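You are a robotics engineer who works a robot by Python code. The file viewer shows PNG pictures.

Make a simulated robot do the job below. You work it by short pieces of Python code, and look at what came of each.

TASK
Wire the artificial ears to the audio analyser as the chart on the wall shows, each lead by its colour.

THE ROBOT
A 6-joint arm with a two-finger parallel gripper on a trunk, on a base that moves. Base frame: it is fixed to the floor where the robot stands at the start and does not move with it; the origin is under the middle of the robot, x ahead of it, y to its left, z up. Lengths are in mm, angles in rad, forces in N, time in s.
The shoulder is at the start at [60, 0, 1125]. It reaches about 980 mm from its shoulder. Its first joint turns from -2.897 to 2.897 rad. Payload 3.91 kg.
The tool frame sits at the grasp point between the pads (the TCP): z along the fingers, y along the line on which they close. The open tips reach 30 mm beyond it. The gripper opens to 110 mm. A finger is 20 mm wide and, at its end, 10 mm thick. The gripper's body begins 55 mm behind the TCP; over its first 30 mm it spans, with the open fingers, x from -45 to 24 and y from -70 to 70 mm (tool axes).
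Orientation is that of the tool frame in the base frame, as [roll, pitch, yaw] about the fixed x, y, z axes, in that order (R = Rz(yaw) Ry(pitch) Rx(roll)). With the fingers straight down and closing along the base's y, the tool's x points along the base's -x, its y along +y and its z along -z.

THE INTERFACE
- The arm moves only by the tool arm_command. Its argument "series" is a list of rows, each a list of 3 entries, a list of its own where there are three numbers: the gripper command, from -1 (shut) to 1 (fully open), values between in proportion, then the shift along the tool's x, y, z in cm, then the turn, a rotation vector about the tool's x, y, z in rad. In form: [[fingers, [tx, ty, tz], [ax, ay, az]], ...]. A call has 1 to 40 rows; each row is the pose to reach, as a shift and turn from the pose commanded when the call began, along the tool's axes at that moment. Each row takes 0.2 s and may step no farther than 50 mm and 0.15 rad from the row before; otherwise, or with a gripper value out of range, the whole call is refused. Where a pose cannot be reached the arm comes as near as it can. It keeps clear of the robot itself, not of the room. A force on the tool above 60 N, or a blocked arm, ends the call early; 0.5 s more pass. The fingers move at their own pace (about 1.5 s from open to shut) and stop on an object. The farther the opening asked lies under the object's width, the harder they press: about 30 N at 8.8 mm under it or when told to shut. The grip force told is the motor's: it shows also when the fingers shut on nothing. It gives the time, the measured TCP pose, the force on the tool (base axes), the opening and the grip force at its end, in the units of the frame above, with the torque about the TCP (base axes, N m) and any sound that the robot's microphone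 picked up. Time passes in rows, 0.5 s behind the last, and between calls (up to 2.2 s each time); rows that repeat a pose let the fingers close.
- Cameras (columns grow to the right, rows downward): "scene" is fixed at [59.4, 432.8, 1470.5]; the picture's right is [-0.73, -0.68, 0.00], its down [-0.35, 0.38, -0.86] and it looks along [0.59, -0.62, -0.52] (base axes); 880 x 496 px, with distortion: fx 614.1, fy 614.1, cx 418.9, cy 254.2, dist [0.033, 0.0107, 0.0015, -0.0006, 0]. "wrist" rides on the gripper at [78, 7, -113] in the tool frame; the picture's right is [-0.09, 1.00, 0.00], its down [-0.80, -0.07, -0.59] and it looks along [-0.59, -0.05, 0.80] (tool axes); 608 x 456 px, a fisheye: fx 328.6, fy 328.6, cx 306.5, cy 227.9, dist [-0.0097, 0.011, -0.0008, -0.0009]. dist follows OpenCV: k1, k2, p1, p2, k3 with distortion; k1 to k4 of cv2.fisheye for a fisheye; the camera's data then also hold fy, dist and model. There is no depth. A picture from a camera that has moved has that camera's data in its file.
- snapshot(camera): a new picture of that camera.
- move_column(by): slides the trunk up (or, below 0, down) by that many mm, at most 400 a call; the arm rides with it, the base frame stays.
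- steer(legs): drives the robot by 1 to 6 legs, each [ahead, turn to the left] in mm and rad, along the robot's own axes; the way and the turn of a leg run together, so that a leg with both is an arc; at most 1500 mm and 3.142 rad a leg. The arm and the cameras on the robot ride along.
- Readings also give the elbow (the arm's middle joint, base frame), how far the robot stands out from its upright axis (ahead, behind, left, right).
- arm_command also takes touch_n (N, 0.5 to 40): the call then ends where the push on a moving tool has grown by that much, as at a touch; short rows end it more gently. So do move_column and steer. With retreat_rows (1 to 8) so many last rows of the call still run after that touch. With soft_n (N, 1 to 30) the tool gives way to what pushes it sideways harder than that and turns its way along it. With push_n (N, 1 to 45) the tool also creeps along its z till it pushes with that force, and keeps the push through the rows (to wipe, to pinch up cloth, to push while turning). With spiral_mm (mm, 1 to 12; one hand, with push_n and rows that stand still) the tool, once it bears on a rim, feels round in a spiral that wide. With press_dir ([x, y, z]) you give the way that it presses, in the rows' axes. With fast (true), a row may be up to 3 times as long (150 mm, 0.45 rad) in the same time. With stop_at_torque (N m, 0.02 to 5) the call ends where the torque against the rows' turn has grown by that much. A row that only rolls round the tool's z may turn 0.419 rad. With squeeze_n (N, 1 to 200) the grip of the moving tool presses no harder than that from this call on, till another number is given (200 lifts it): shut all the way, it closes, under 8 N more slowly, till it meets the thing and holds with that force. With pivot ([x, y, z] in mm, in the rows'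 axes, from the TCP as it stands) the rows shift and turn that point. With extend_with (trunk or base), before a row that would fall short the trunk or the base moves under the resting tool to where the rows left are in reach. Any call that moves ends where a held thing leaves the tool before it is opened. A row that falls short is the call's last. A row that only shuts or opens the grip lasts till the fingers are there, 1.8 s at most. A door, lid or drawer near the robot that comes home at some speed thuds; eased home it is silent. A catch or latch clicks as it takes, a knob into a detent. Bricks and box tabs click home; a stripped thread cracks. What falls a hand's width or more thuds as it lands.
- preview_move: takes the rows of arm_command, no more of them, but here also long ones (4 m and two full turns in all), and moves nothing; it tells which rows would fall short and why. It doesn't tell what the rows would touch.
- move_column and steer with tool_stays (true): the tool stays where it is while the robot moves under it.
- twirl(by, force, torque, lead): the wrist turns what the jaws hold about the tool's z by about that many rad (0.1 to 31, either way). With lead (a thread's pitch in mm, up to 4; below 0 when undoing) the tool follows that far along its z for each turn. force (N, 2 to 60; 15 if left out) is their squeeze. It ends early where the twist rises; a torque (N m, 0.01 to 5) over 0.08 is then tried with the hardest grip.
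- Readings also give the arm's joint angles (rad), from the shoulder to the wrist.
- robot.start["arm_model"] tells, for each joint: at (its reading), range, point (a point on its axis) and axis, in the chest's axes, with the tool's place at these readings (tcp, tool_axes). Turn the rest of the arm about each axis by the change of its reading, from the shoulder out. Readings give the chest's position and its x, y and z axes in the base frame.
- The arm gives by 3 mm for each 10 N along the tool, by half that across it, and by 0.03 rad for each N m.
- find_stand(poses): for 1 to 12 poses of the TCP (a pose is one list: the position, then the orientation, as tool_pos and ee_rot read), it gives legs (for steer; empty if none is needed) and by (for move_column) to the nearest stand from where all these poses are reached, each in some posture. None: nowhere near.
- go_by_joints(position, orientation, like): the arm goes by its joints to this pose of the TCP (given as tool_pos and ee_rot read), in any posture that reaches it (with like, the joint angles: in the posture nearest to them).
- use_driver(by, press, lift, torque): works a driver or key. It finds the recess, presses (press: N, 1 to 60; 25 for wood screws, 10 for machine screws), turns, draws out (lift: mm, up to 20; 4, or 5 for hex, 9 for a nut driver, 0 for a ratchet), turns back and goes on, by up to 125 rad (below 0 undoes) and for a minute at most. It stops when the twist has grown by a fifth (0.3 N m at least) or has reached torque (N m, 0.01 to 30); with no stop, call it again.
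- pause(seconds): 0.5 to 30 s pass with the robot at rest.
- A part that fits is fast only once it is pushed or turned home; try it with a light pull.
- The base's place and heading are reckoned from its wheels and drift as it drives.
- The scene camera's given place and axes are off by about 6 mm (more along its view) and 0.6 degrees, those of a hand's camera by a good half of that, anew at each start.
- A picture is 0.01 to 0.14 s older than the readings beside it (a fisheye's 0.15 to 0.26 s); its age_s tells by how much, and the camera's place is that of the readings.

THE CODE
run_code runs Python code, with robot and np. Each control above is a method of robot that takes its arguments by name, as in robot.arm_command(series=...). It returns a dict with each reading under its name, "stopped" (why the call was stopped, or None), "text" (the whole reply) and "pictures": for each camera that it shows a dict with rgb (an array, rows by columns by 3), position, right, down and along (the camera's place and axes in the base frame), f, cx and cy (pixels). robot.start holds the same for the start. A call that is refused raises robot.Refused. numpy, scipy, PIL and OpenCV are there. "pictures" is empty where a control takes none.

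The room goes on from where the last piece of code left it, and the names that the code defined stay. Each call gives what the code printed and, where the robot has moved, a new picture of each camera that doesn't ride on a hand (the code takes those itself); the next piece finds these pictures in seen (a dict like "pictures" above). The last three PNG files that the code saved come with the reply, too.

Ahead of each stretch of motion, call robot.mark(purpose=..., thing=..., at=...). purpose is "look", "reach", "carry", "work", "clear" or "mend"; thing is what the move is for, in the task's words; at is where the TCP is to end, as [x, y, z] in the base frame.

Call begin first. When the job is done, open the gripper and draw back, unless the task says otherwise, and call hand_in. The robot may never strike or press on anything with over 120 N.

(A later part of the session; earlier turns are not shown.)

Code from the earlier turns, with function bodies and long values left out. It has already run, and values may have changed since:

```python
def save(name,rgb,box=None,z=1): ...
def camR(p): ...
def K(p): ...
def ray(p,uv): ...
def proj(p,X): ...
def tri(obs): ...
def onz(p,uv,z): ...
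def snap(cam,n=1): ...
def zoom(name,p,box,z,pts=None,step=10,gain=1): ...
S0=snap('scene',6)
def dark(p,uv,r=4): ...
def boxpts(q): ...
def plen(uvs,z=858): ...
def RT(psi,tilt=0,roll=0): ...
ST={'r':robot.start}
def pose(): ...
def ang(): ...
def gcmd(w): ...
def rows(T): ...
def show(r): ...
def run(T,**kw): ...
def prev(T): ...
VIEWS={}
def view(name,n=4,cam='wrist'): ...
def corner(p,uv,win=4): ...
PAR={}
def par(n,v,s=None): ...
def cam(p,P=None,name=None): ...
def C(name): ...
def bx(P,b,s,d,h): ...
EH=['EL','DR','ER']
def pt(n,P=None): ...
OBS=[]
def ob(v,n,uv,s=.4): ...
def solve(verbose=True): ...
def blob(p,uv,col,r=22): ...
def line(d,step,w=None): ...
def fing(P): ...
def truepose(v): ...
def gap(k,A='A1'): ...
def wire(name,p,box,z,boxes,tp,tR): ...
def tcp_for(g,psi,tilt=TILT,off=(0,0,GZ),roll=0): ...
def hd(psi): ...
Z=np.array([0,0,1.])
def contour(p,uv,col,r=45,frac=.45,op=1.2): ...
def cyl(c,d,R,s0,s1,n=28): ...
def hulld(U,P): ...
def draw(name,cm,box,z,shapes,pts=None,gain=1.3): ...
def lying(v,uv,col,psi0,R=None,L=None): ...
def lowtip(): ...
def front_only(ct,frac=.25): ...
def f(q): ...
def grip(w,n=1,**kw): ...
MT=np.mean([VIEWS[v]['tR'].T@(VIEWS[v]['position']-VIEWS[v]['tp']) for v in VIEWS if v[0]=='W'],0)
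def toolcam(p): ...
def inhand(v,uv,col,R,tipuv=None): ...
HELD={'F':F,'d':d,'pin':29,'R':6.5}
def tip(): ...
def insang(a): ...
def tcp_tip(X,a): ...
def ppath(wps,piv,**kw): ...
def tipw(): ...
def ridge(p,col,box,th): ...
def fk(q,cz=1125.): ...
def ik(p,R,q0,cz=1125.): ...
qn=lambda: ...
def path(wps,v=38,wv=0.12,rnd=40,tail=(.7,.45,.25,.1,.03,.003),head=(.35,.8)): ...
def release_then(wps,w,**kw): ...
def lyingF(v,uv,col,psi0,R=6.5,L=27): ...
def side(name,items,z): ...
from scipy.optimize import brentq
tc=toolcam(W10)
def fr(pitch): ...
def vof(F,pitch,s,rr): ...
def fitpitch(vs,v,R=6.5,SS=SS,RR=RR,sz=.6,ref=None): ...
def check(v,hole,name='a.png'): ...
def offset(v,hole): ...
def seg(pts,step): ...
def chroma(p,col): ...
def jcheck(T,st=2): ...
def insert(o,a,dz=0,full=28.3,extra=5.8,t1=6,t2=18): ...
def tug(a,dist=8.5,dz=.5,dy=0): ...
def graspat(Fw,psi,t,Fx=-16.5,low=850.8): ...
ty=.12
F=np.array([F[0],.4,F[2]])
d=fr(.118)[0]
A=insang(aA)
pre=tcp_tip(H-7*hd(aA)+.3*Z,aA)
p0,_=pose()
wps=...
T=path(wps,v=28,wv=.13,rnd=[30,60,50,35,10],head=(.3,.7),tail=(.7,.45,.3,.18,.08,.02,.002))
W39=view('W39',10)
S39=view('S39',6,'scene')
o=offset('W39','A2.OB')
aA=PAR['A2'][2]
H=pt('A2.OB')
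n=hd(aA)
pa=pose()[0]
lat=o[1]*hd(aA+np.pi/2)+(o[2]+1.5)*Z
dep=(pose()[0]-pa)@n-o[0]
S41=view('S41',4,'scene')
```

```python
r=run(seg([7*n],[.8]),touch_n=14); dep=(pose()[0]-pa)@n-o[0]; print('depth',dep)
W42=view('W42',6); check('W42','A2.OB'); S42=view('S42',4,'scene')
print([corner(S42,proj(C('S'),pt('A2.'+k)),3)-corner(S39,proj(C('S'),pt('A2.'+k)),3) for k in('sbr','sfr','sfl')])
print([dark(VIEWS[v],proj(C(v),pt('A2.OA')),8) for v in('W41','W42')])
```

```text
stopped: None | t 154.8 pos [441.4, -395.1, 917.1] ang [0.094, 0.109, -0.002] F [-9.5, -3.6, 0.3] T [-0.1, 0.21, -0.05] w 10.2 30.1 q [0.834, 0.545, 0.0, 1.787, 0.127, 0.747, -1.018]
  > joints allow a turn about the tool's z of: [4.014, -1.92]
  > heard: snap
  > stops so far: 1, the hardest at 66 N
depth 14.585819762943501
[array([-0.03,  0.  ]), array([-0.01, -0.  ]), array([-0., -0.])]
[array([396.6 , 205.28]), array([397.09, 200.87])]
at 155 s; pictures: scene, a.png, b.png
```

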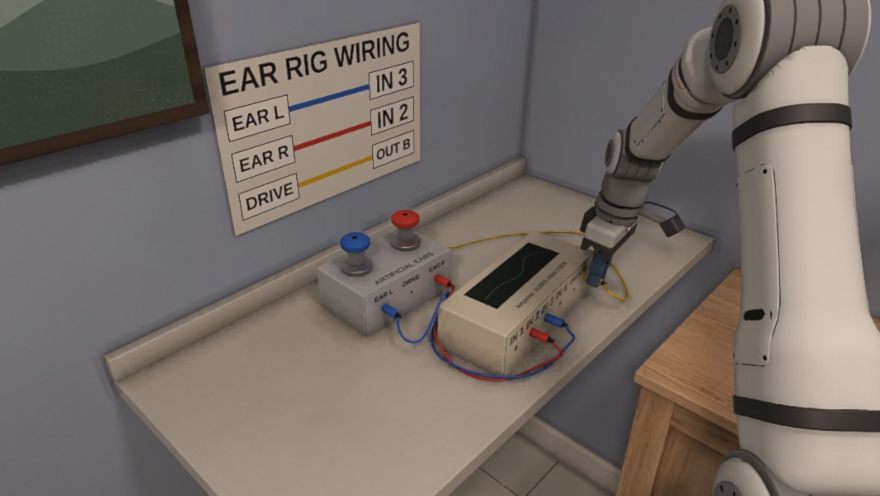

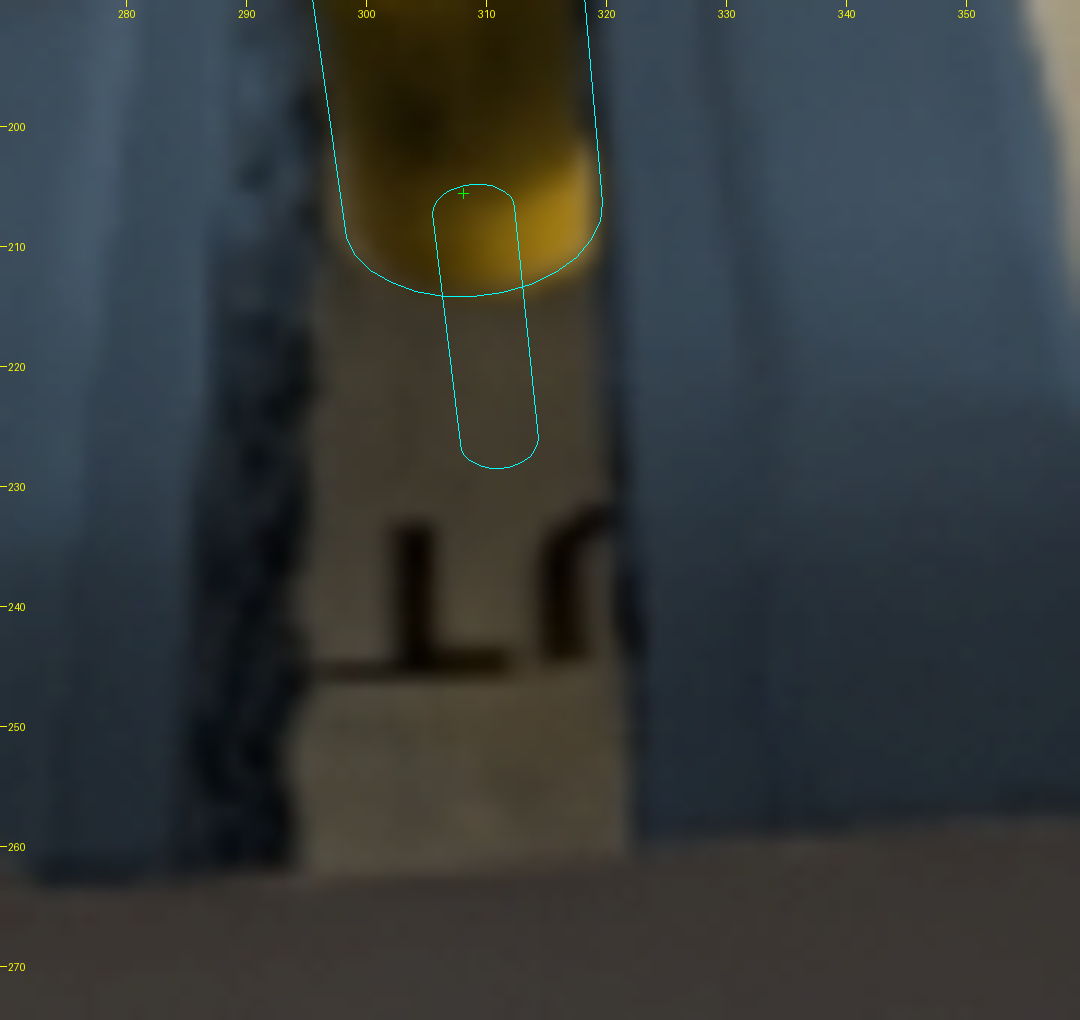

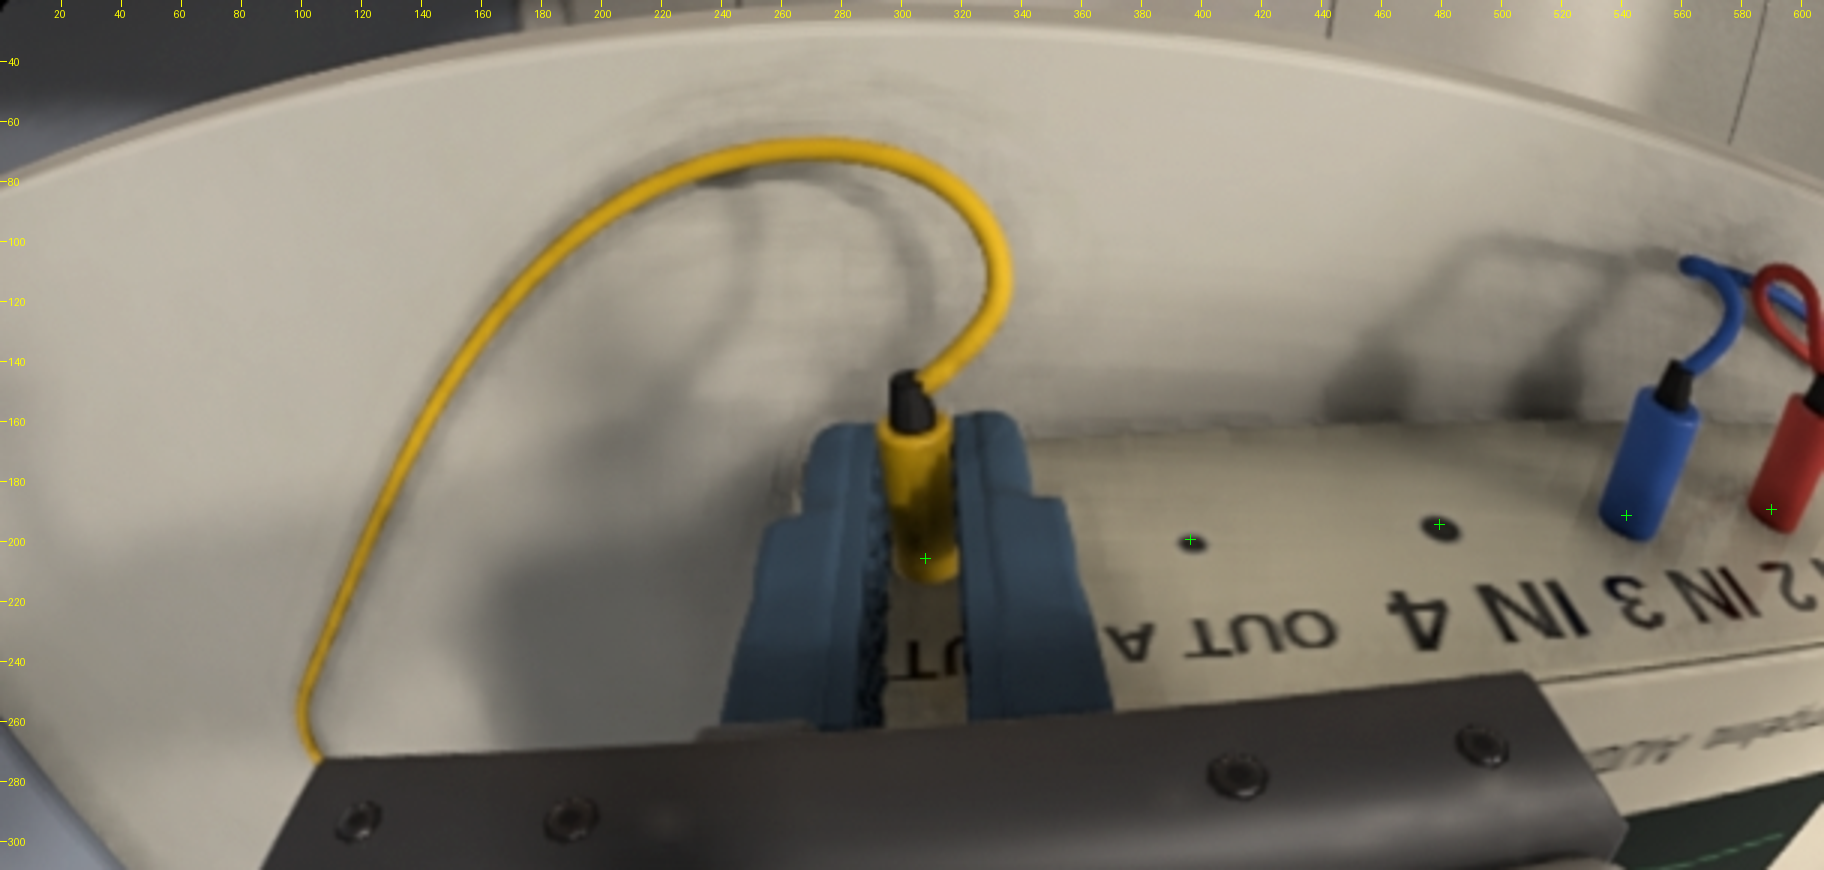

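```python
r=tug(aA,dist=5.6,dz=0,dy=-.6)
W43=view('W43',3); print([dark(VIEWS[v],proj(C(v),pt('A2.OA')),8) for v in('W42','W43')])
S43=view('S43',6,'scene'); side('a.png',[(S0,(430,225,490,270)),(S43,(430,225,490,270))],12)
psi=1.47; ty=.04; Fy=np.r_[pt('y2')[:2],PAR['zt'][0]+5.5]+[-2,-2,0]+14*hd(psi); tgt=graspat(Fy,psi,ty); print(tgt)
p0,_=pose(); a0=ang()
wps=[(p0+[-8,0,72],(a0[0]+.03,.11),24),((600,-365,995),(.8,.08),26),((715,-330,965),(1.38,ty),28),(tgt+[-5,0,32],(psi,ty),28)]
ST['w']=24; T=path(wps,v=36,wv=.14,rnd=[35,60,35],head=(.25,.6),tail=(.7,.45,.25,.08,.005)); ST['w']=0; prev(T); jcheck(T,2)
```

```text
stopped: None | t 155.3 pos [441.2, -395.2, 916.9] ang [0.096, 0.118, -0.003] F [3.5, -0.2, -0.8] T [-0.04, -0.04, -0.01] w 10.2 30.5 q [0.838, 0.541, 0.0, 1.791, 0.14, 0.742, -1.033]
  > joints allow a turn about the tool's z of: [4.014, -1.92]
  > stops so far: 1, the hardest at 66 N
moved -0.2083584705965142 pull 3.4667136917815804
[array([397.09, 200.87]), array([397.23, 199.72])]
[ 750.23 -326.56  881.18]
17 rows: every row is in reach
[ 440.23 -395.2   925.64    0.1     0.12] [ 0.84  0.53  1.78  0.13  0.76 -1.03] 0.0
[ 442.61 -393.67  980.39    0.16    0.11] [ 0.83  0.46  1.72  0.12  0.9  -1.06] 0.0
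[ 507.66 -381.72  991.62    0.43    0.1 ] [ 0.74  0.55  1.54  0.1   1.01 -1.22] 0.0
[ 574.35 -369.17  992.93    0.7     0.08] [ 0.65  0.67  1.33  0.09  1.13 -1.39] 0.0
[ 634.16 -354.47  985.77    0.97    0.07] [ 0.57  0.8   1.11  0.07  1.23 -1.57] 0.0
[ 688.52 -338.06  971.89    1.25    0.05] [ 0.51  0.95  0.86  0.05  1.34 -1.77] 0.0
[ 731.33 -328.14  937.      1.43    0.04] [ 0.47  1.13  0.59  0.04  1.43 -1.9 ] 0.0
[ 743.72 -326.73  915.76    1.47    0.04] [ 0.46  1.22  0.47  0.04  1.47 -1.93] 0.0
[ 745.23 -326.56  913.18    1.47    0.04] [ 0.45  1.23  0.45  0.04  1.47 -1.93] 0.0
[ 745.23 -326.56  913.18    1.47    0.04] [ 0.45  1.23  0.45  0.04  1.47 -1.93] 0.0
at 155 s; pictures: scene, t.png, a.png
```

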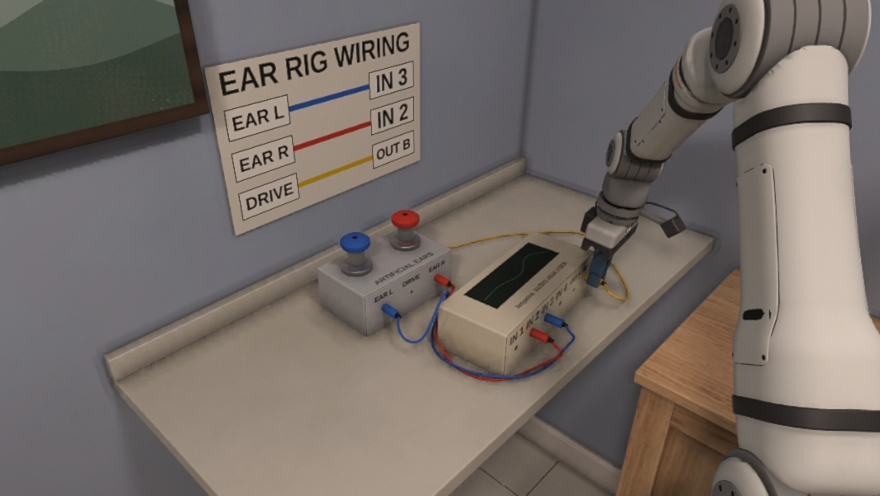

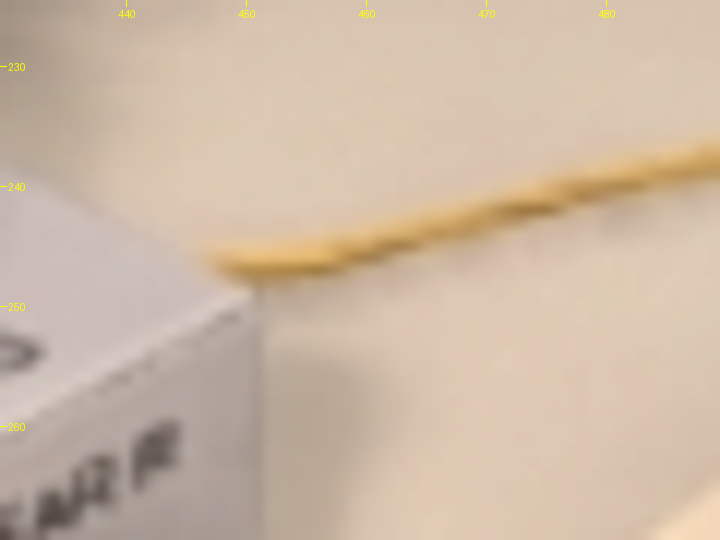

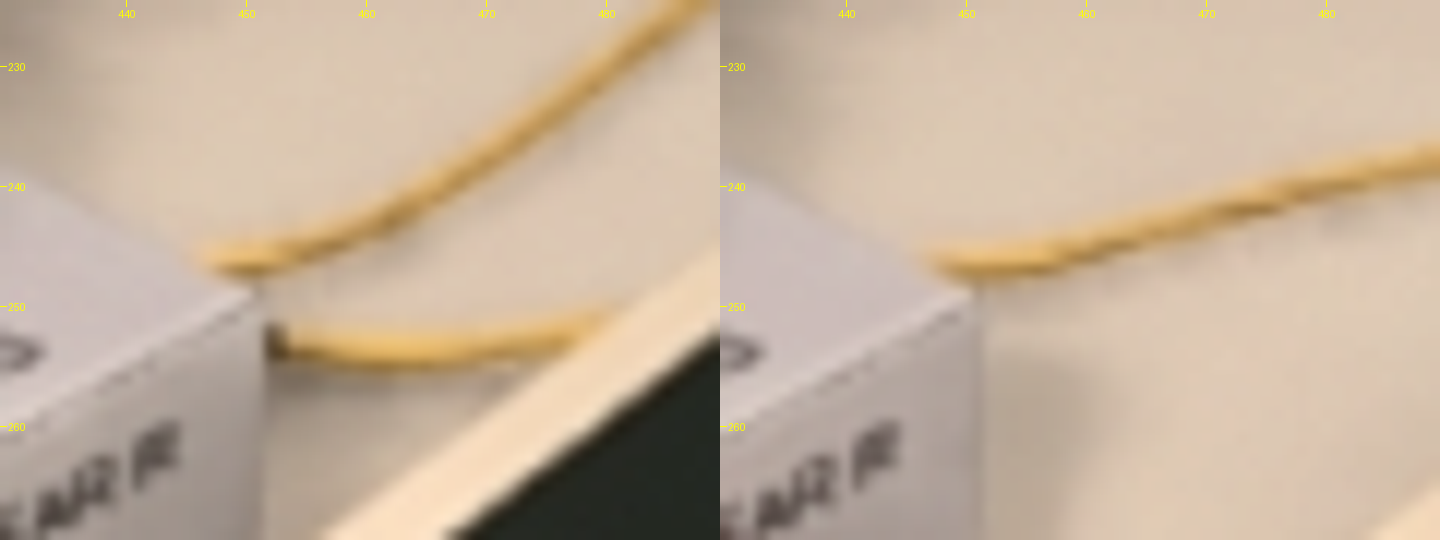

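```python
rr=dict(ST['r']); rr['tool_pos']=(pose()[0]-1.3*hd(aA)).tolist(); ST['r']=rr
robot.mark(purpose='reach',thing='yellow lead, second plug',at=tgt.round(1).tolist())
r=release_then(wps,24,v=36,wv=.14,rnd=[35,60,35],head=(.25,.6),tail=(.7,.45,.25,.08,.005))
W44=view('W44',6)
zoom('b.png',W44,(100,0,508,290),4,step=20,gain=1.6,pts=proj(C('W44'),pt('y2')))
Fw,ps=lyingF('W44',proj(C('W44'),pt('y2'))+[0,2],'y',1.5,R=5.5,L=28)
draw('a.png',C('W44'),(220,80,400,240),7,[cyl(Fw,hd(ps),5.5,-28,0),cyl(Fw,hd(ps),1.75,0,13.5)],gain=2)
```

```text
18 rows
stopped: None | t 159.7 pos [745.4, -324.8, 913.4] ang [1.464, 0.046, 0.002] F [-0.4, 0.2, -0.2] T [-0.03, 0.03, -0.01] w 27.4 0.1 q [0.456, 1.232, 0.0, 0.45, 0.04, 1.475, -1.923]
  > joints allow a turn about the tool's z of: [4.887, -1.047]
  > stops so far: 1, the hardest at 66 N
front [ 753.82 -306.74] psi 1.485 R 6.21 rms 0.24
at 160 s; pictures: scene, b.png, a.png
```

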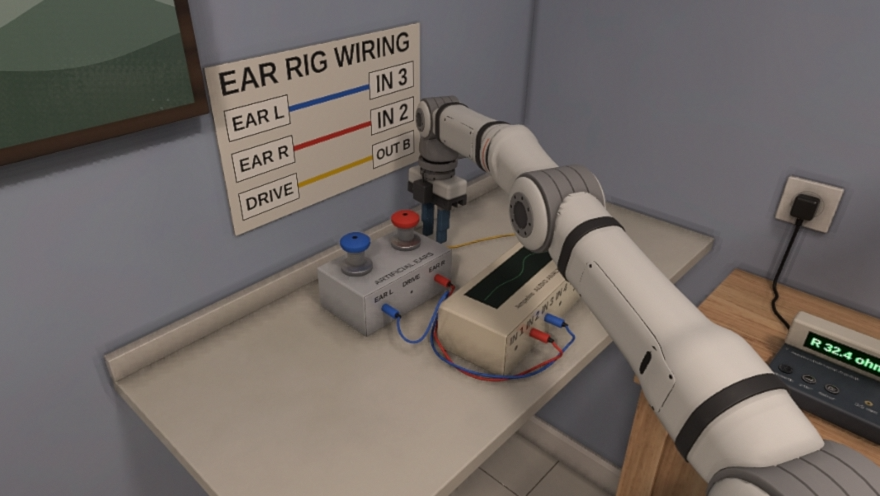

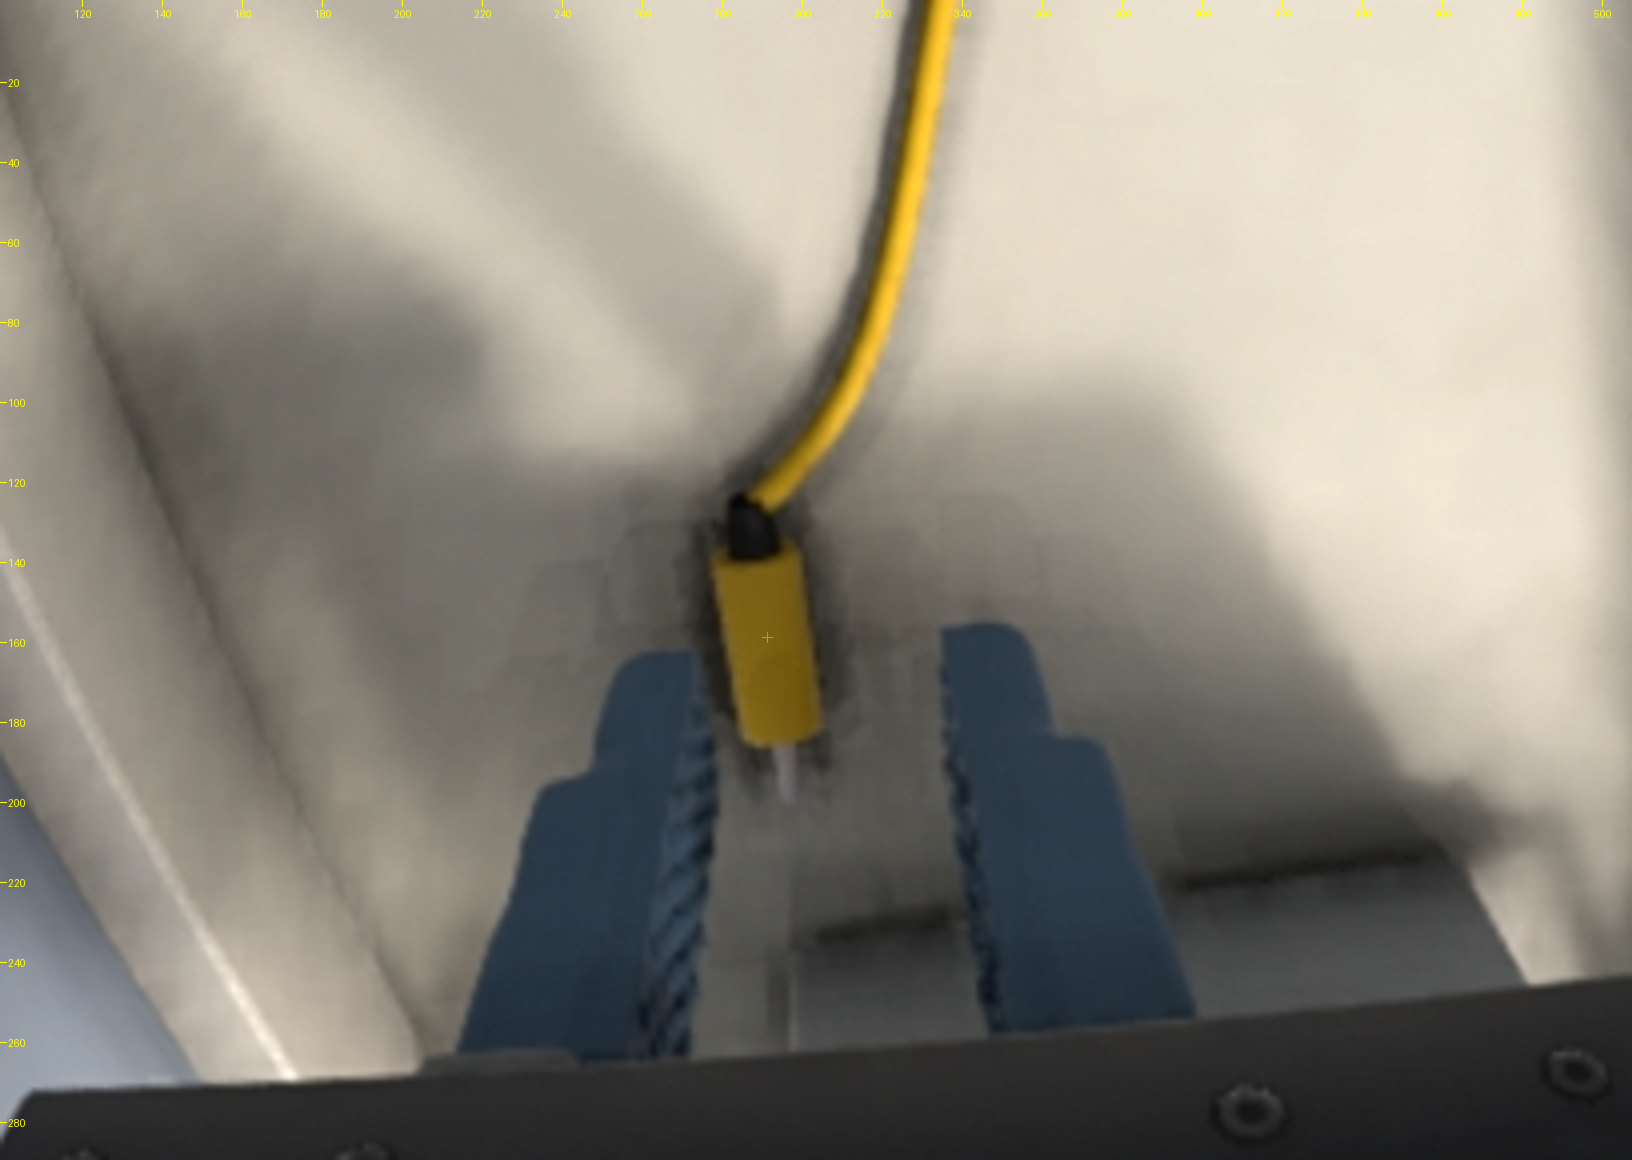

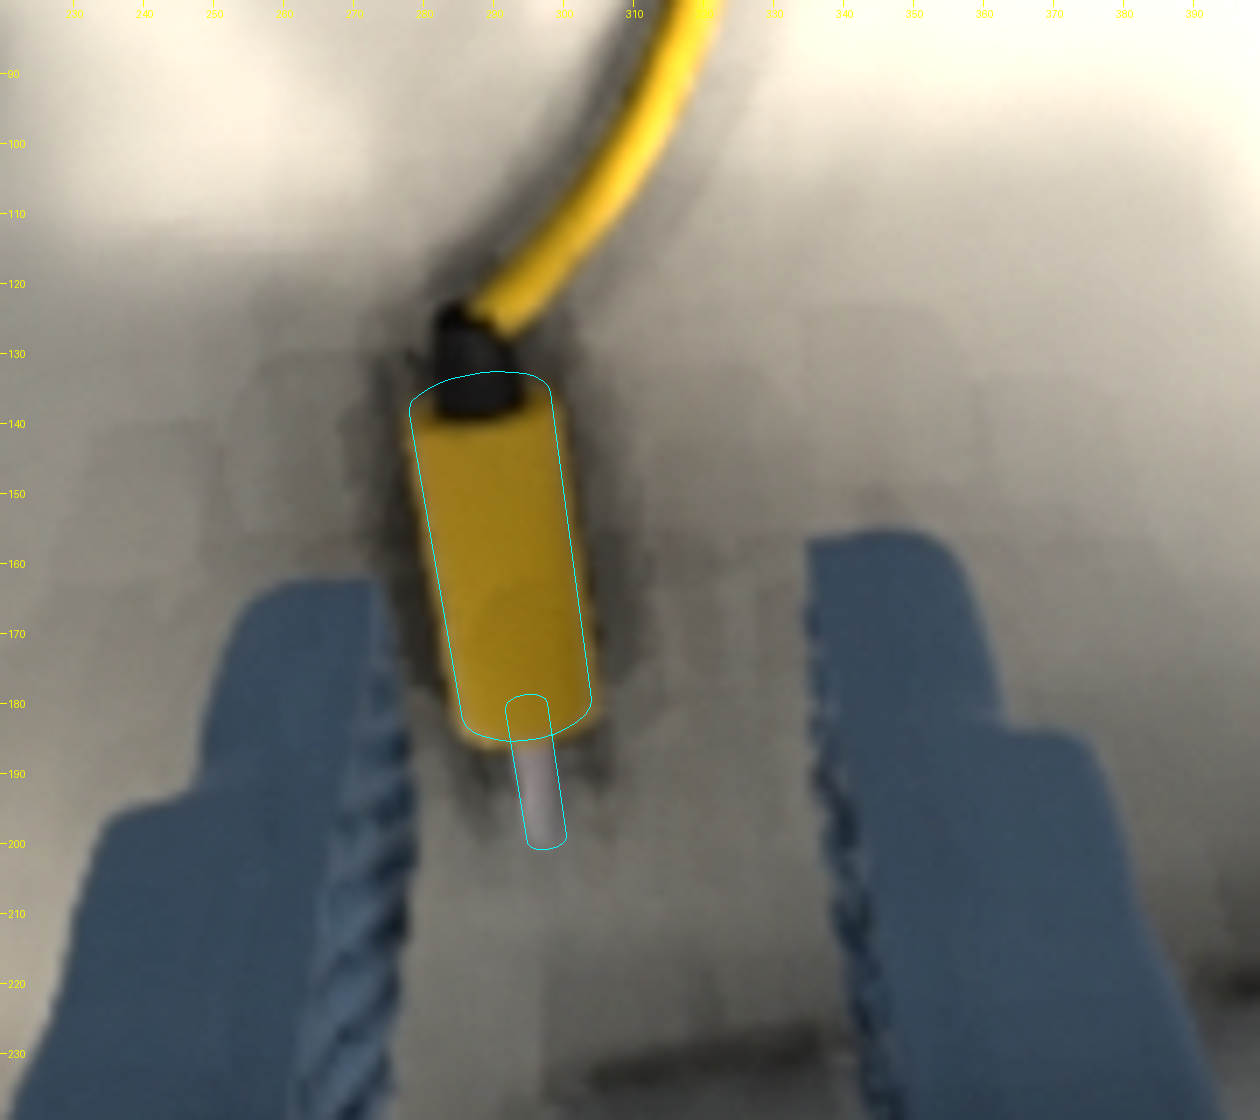

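```python
psi=ps; tgt=graspat(Fw,psi,ty); print(tgt)
T=path([(tgt+15*Z,(psi,ty),25),(tgt,(psi,ty),21)],v=5,wv=.03,rnd=6,tail=(.6,.3,.1),head=(.6,)); prev(T)
r=run(T,touch_n=3); print(lowtip())
if np.abs(pose()[0]-tgt).max()<2.5:
    r=grip(0,2)
W45=view('W45',10)
F,d=inhand('W45',(306,190),'y',5.5); F[1]=.4; d=fr(ang()[1])[0]
draw('a.png',toolcam(W45),(270,135,345,250),10,[cyl(F,d,5.5,-28,0),cyl(F,d,1.75,0,13.5)],gain=2.0)
```

```text
[ 752.32 -324.13  881.18]
10 rows: every row is in reach
stopped: None | t 162.2 pos [751.0, -325.2, 880.1] ang [1.488, 0.037, -0.002] F [0.3, -0.2, 0.4] T [0.02, -0.01, 0.04] w 21.6 0.0 q [0.45, 1.29, 0.0, 0.421, 0.037, 1.443, -1.943]
  > joints allow a turn about the tool's z of: [4.887, -1.047]
  > stops so far: 1, the hardest at 66 N
849.7334662164315
stopped: None | t 163.2 pos [751.2, -325.3, 879.9] ang [1.488, 0.037, -0.002] F [-0.6, 0.6, 0.1] T [-0.02, 0.01, -0.01] w 10.3 30.0 q [0.45, 1.292, 0.0, 0.415, 0.037, 1.445, -1.943]
  > mean force: [-0.14, 0.0, 0.03]
  > joints allow a turn about the tool's z of: [4.887, -1.047]
  > stops so far: 1, the hardest at 66 N
F [-16.42  -0.05  22.95] d [-0.999, -0.021, 0.037] R 5.82 rms 0.33
at 163 s; pictures: scene, a.png
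```

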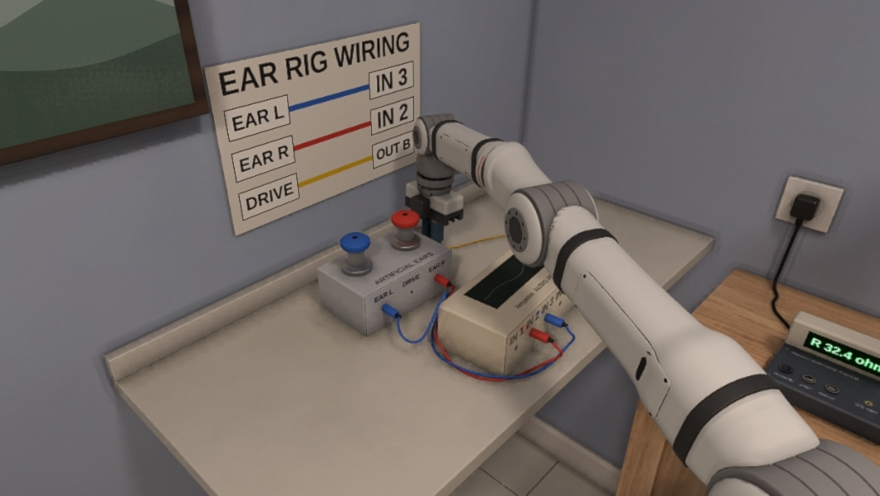

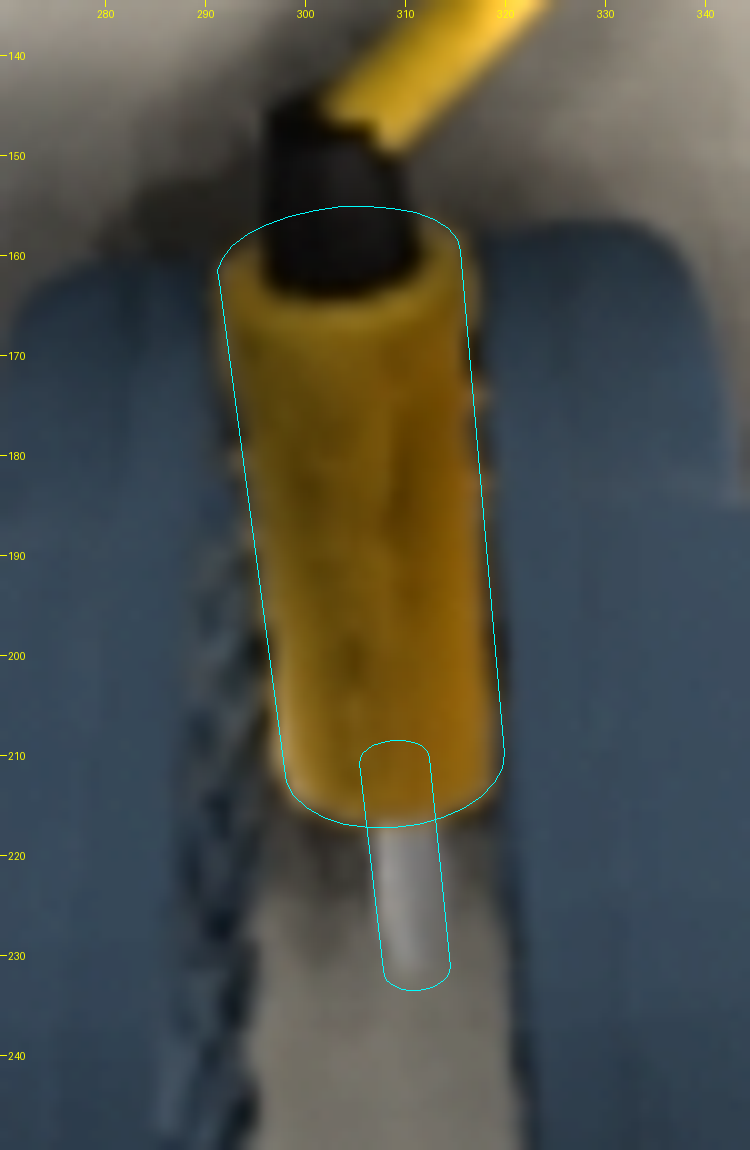

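```python
for v in('W38','W45'):
    p=VIEWS[v]; print(v,p['tp'],p['position']-p['tR']@MT)
F1=np.array([-17.0,.4,27.0]); RRy=[3.6,5.5]; SSy=[brentq(lambda s:vof(F1,.118,s,rr)-v,-60,60) for rr,v in zip(RRy,[164.5,214.3])]
print(SSy,[vof(F,.037,s,rr) for s,rr in zip(SSy,RRy)],'seen 164.3 217.0')
HELD.update(F=F,d=d,pin=14.5); aE=PAR['E0'][2]; A=insang(aE); H=pt('E0.DR'); pre=tcp_tip(H-6*hd(aE)+1.0*Z,aE); print(A,H,pre)
p0,_=pose()
wps=[(p0+[-14,0,62],(1.48,ty),0),((630,-315,975),(1.42,ty),0),((611,-250,972),(1.33,ty),0),((613,-166,962),(1.2,ty),0)]
T=path(wps,v=26,wv=.13,rnd=[30,45,30],head=(.3,.7),tail=(.7,.45,.2,.05)); prev(T)
robot.mark(purpose='carry',thing='yellow lead, second plug, to DRIVE',at=pre.round(1).tolist())
r=run(T)
W46=view('W46',4); S46=view('S46',6,'scene')
zoom('b.png',W46,(0,0,608,310),3,step=20,gain=1.4,pts=proj(C('W46'),[pt('E0.'+k) for k in EH]))
zoom('a.png',S46,(370,225,520,360),8,gain=1.6)
```

```text
W38 [ 711.8 -326.   882.5] [ 711.04 -324.64  882.88]
W45 [ 751.2 -325.3  879.9] [ 751.09 -324.54  880.23]
[-28.46596562365589, -0.5390865293514785] [np.float64(164.11438402987324), np.float64(217.3127381870042)] seen 164.3 217.0
(np.float64(-0.03185741538927559), np.float64(0.03699999999999992)) [ 647.2  -158.52  890.06] [ 609.45 -157.71  913.39]
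16 rows: every row is in reach
stopped: None | t 166.7 pos [612.8, -164.3, 962.9] ang [1.204, 0.036, 0.003] F [-0.3, 0.0, -0.2] T [0.0, 0.01, 0.0] w 10.3 30.1 q [0.305, 0.571, 0.0, 1.588, 0.044, 0.983, -1.534]
  > joints allow a turn about the tool's z of: [4.538, -1.396]
  > stops so far: 1, the hardest at 66 N
at 167 s; pictures: scene, b.png, a.png
```

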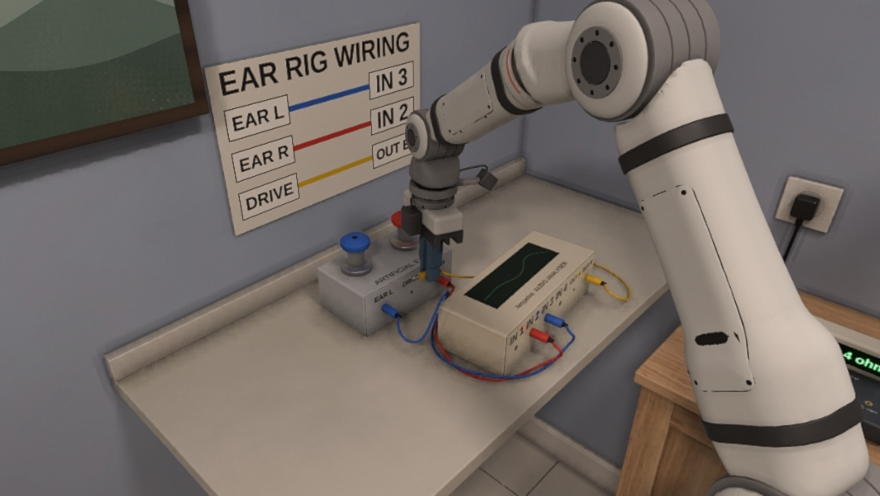

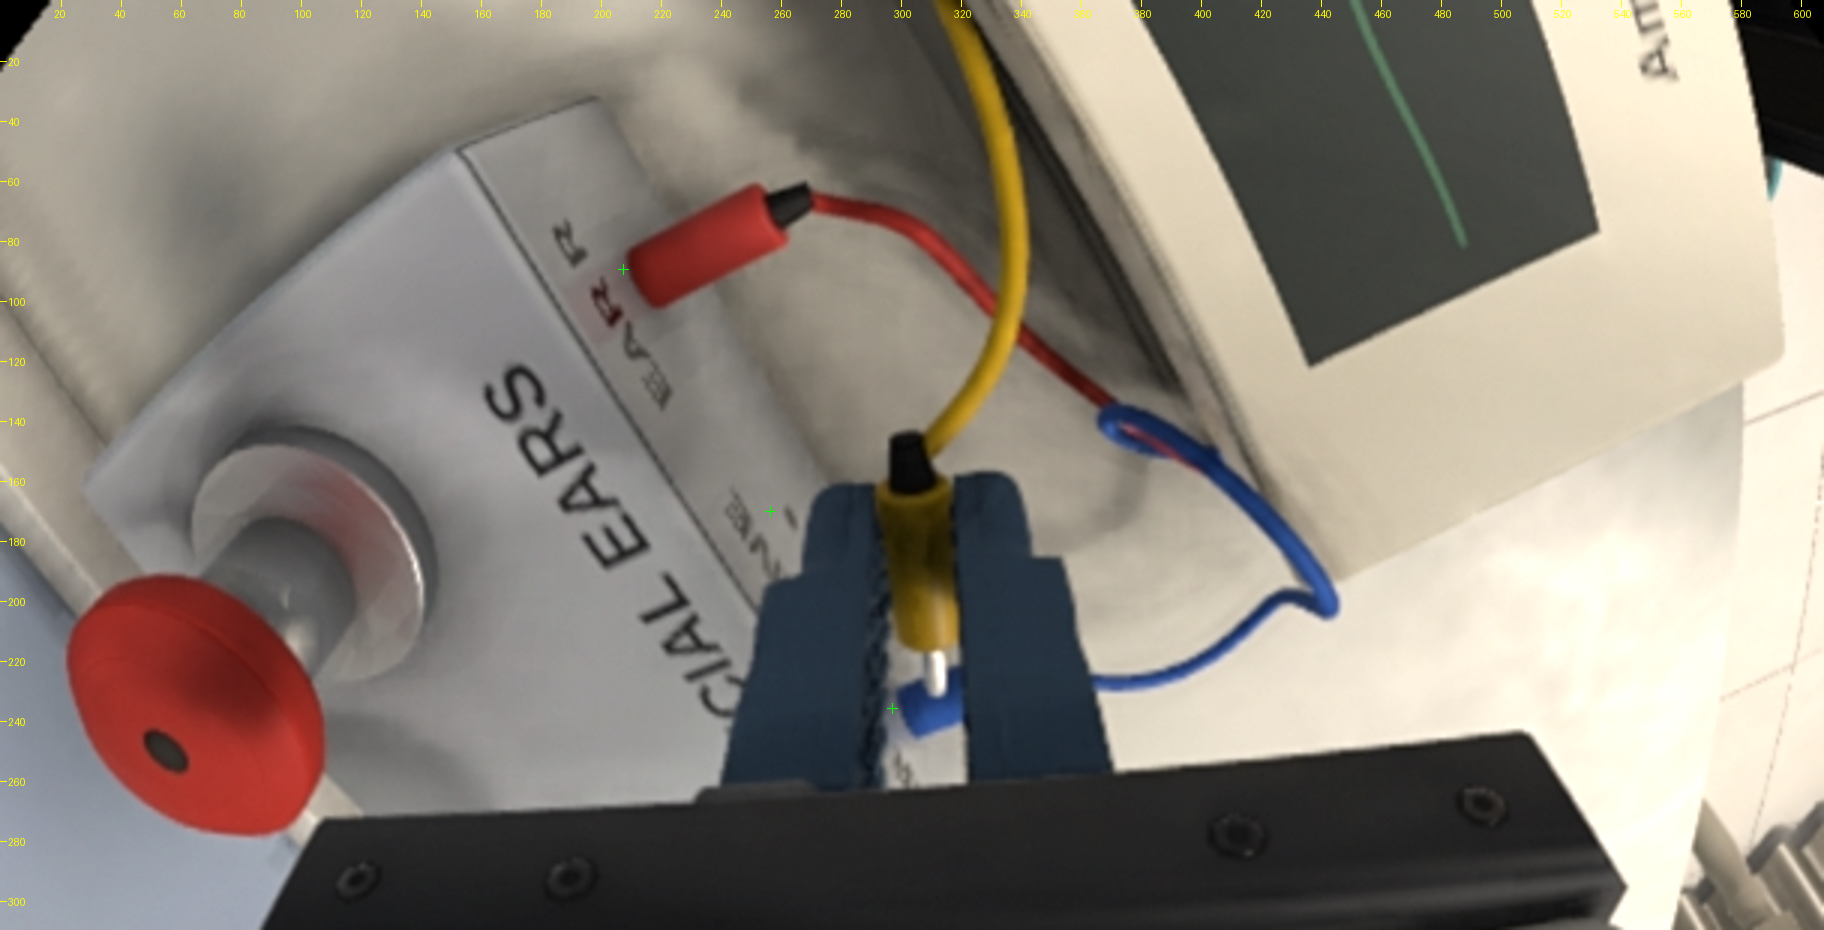

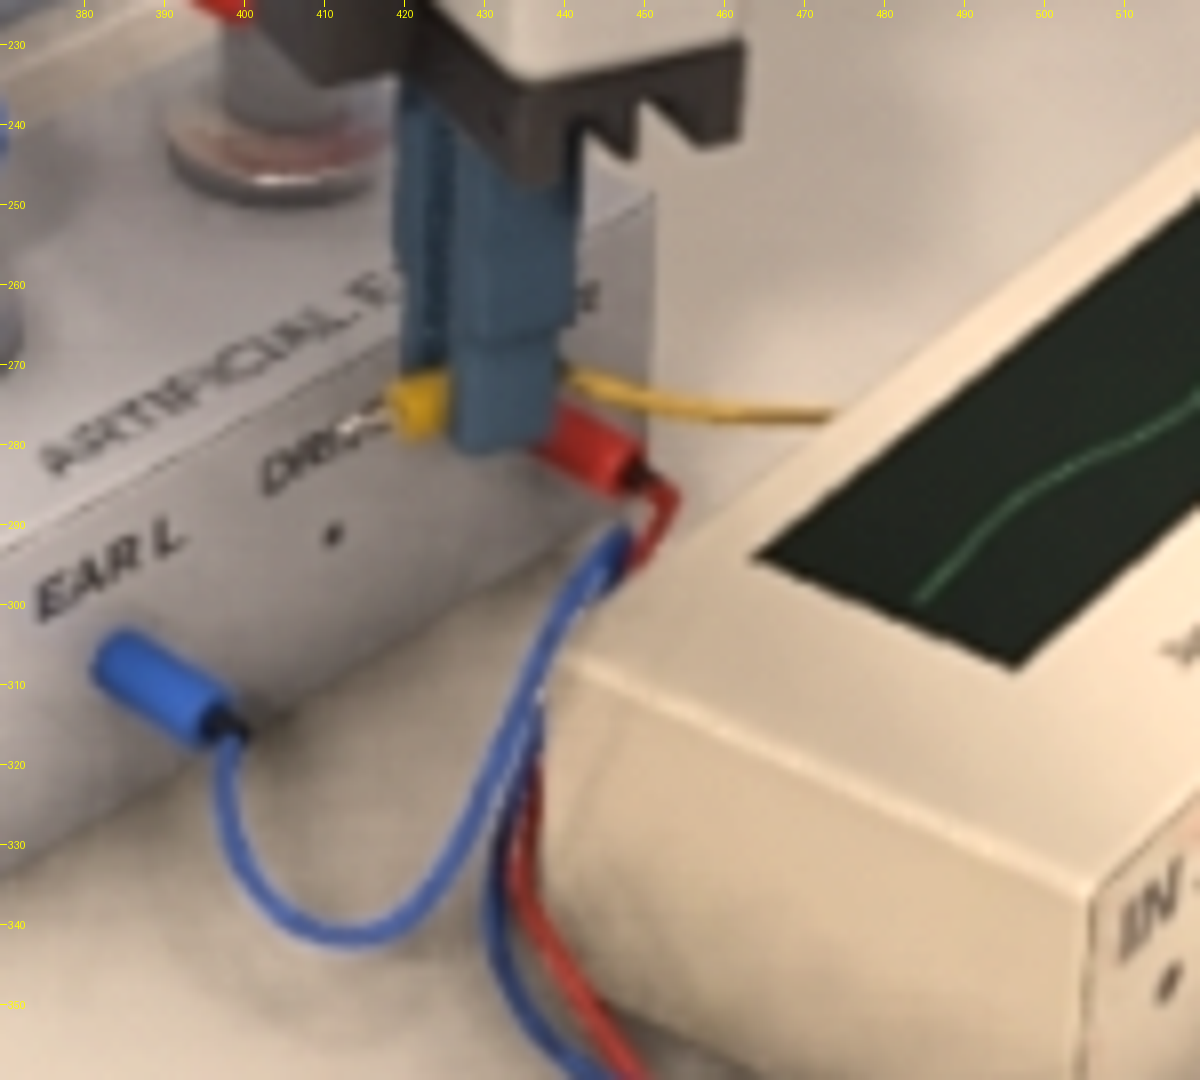

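```python
t0=tipw(); print(t0)
T=ppath([((t0[0]+1,-137,903),(1.1,ty),0),(H-7*hd(aE)+1.0*Z,A,0)],tip(),v=5,wv=.09,rnd=14,tail=(.7,.4,.2,.05,.005))
print(len(T)); r=run(T,touch_n=5); print(tipw()-H)
W47=view('W47',10); check('W47','E0.DR')
```

```text
[ 623.76 -134.52  940.54]
24
stopped: None | t 171.7 pos [608.8, -159.7, 914.7] ang [-0.035, 0.041, 0.001] F [-0.1, -0.6, -0.2] T [-0.02, 0.01, 0.0] w 10.3 29.9 q [0.288, 0.607, 0.0, 1.677, 0.014, 0.819, -0.264]
  > joints allow a turn about the tool's z of: [3.142, -2.618]
  > stops so far: 1, the hardest at 66 N
[-6.56 -1.87  2.44]
at 172 s; pictures: scene, a.png, b.png
```

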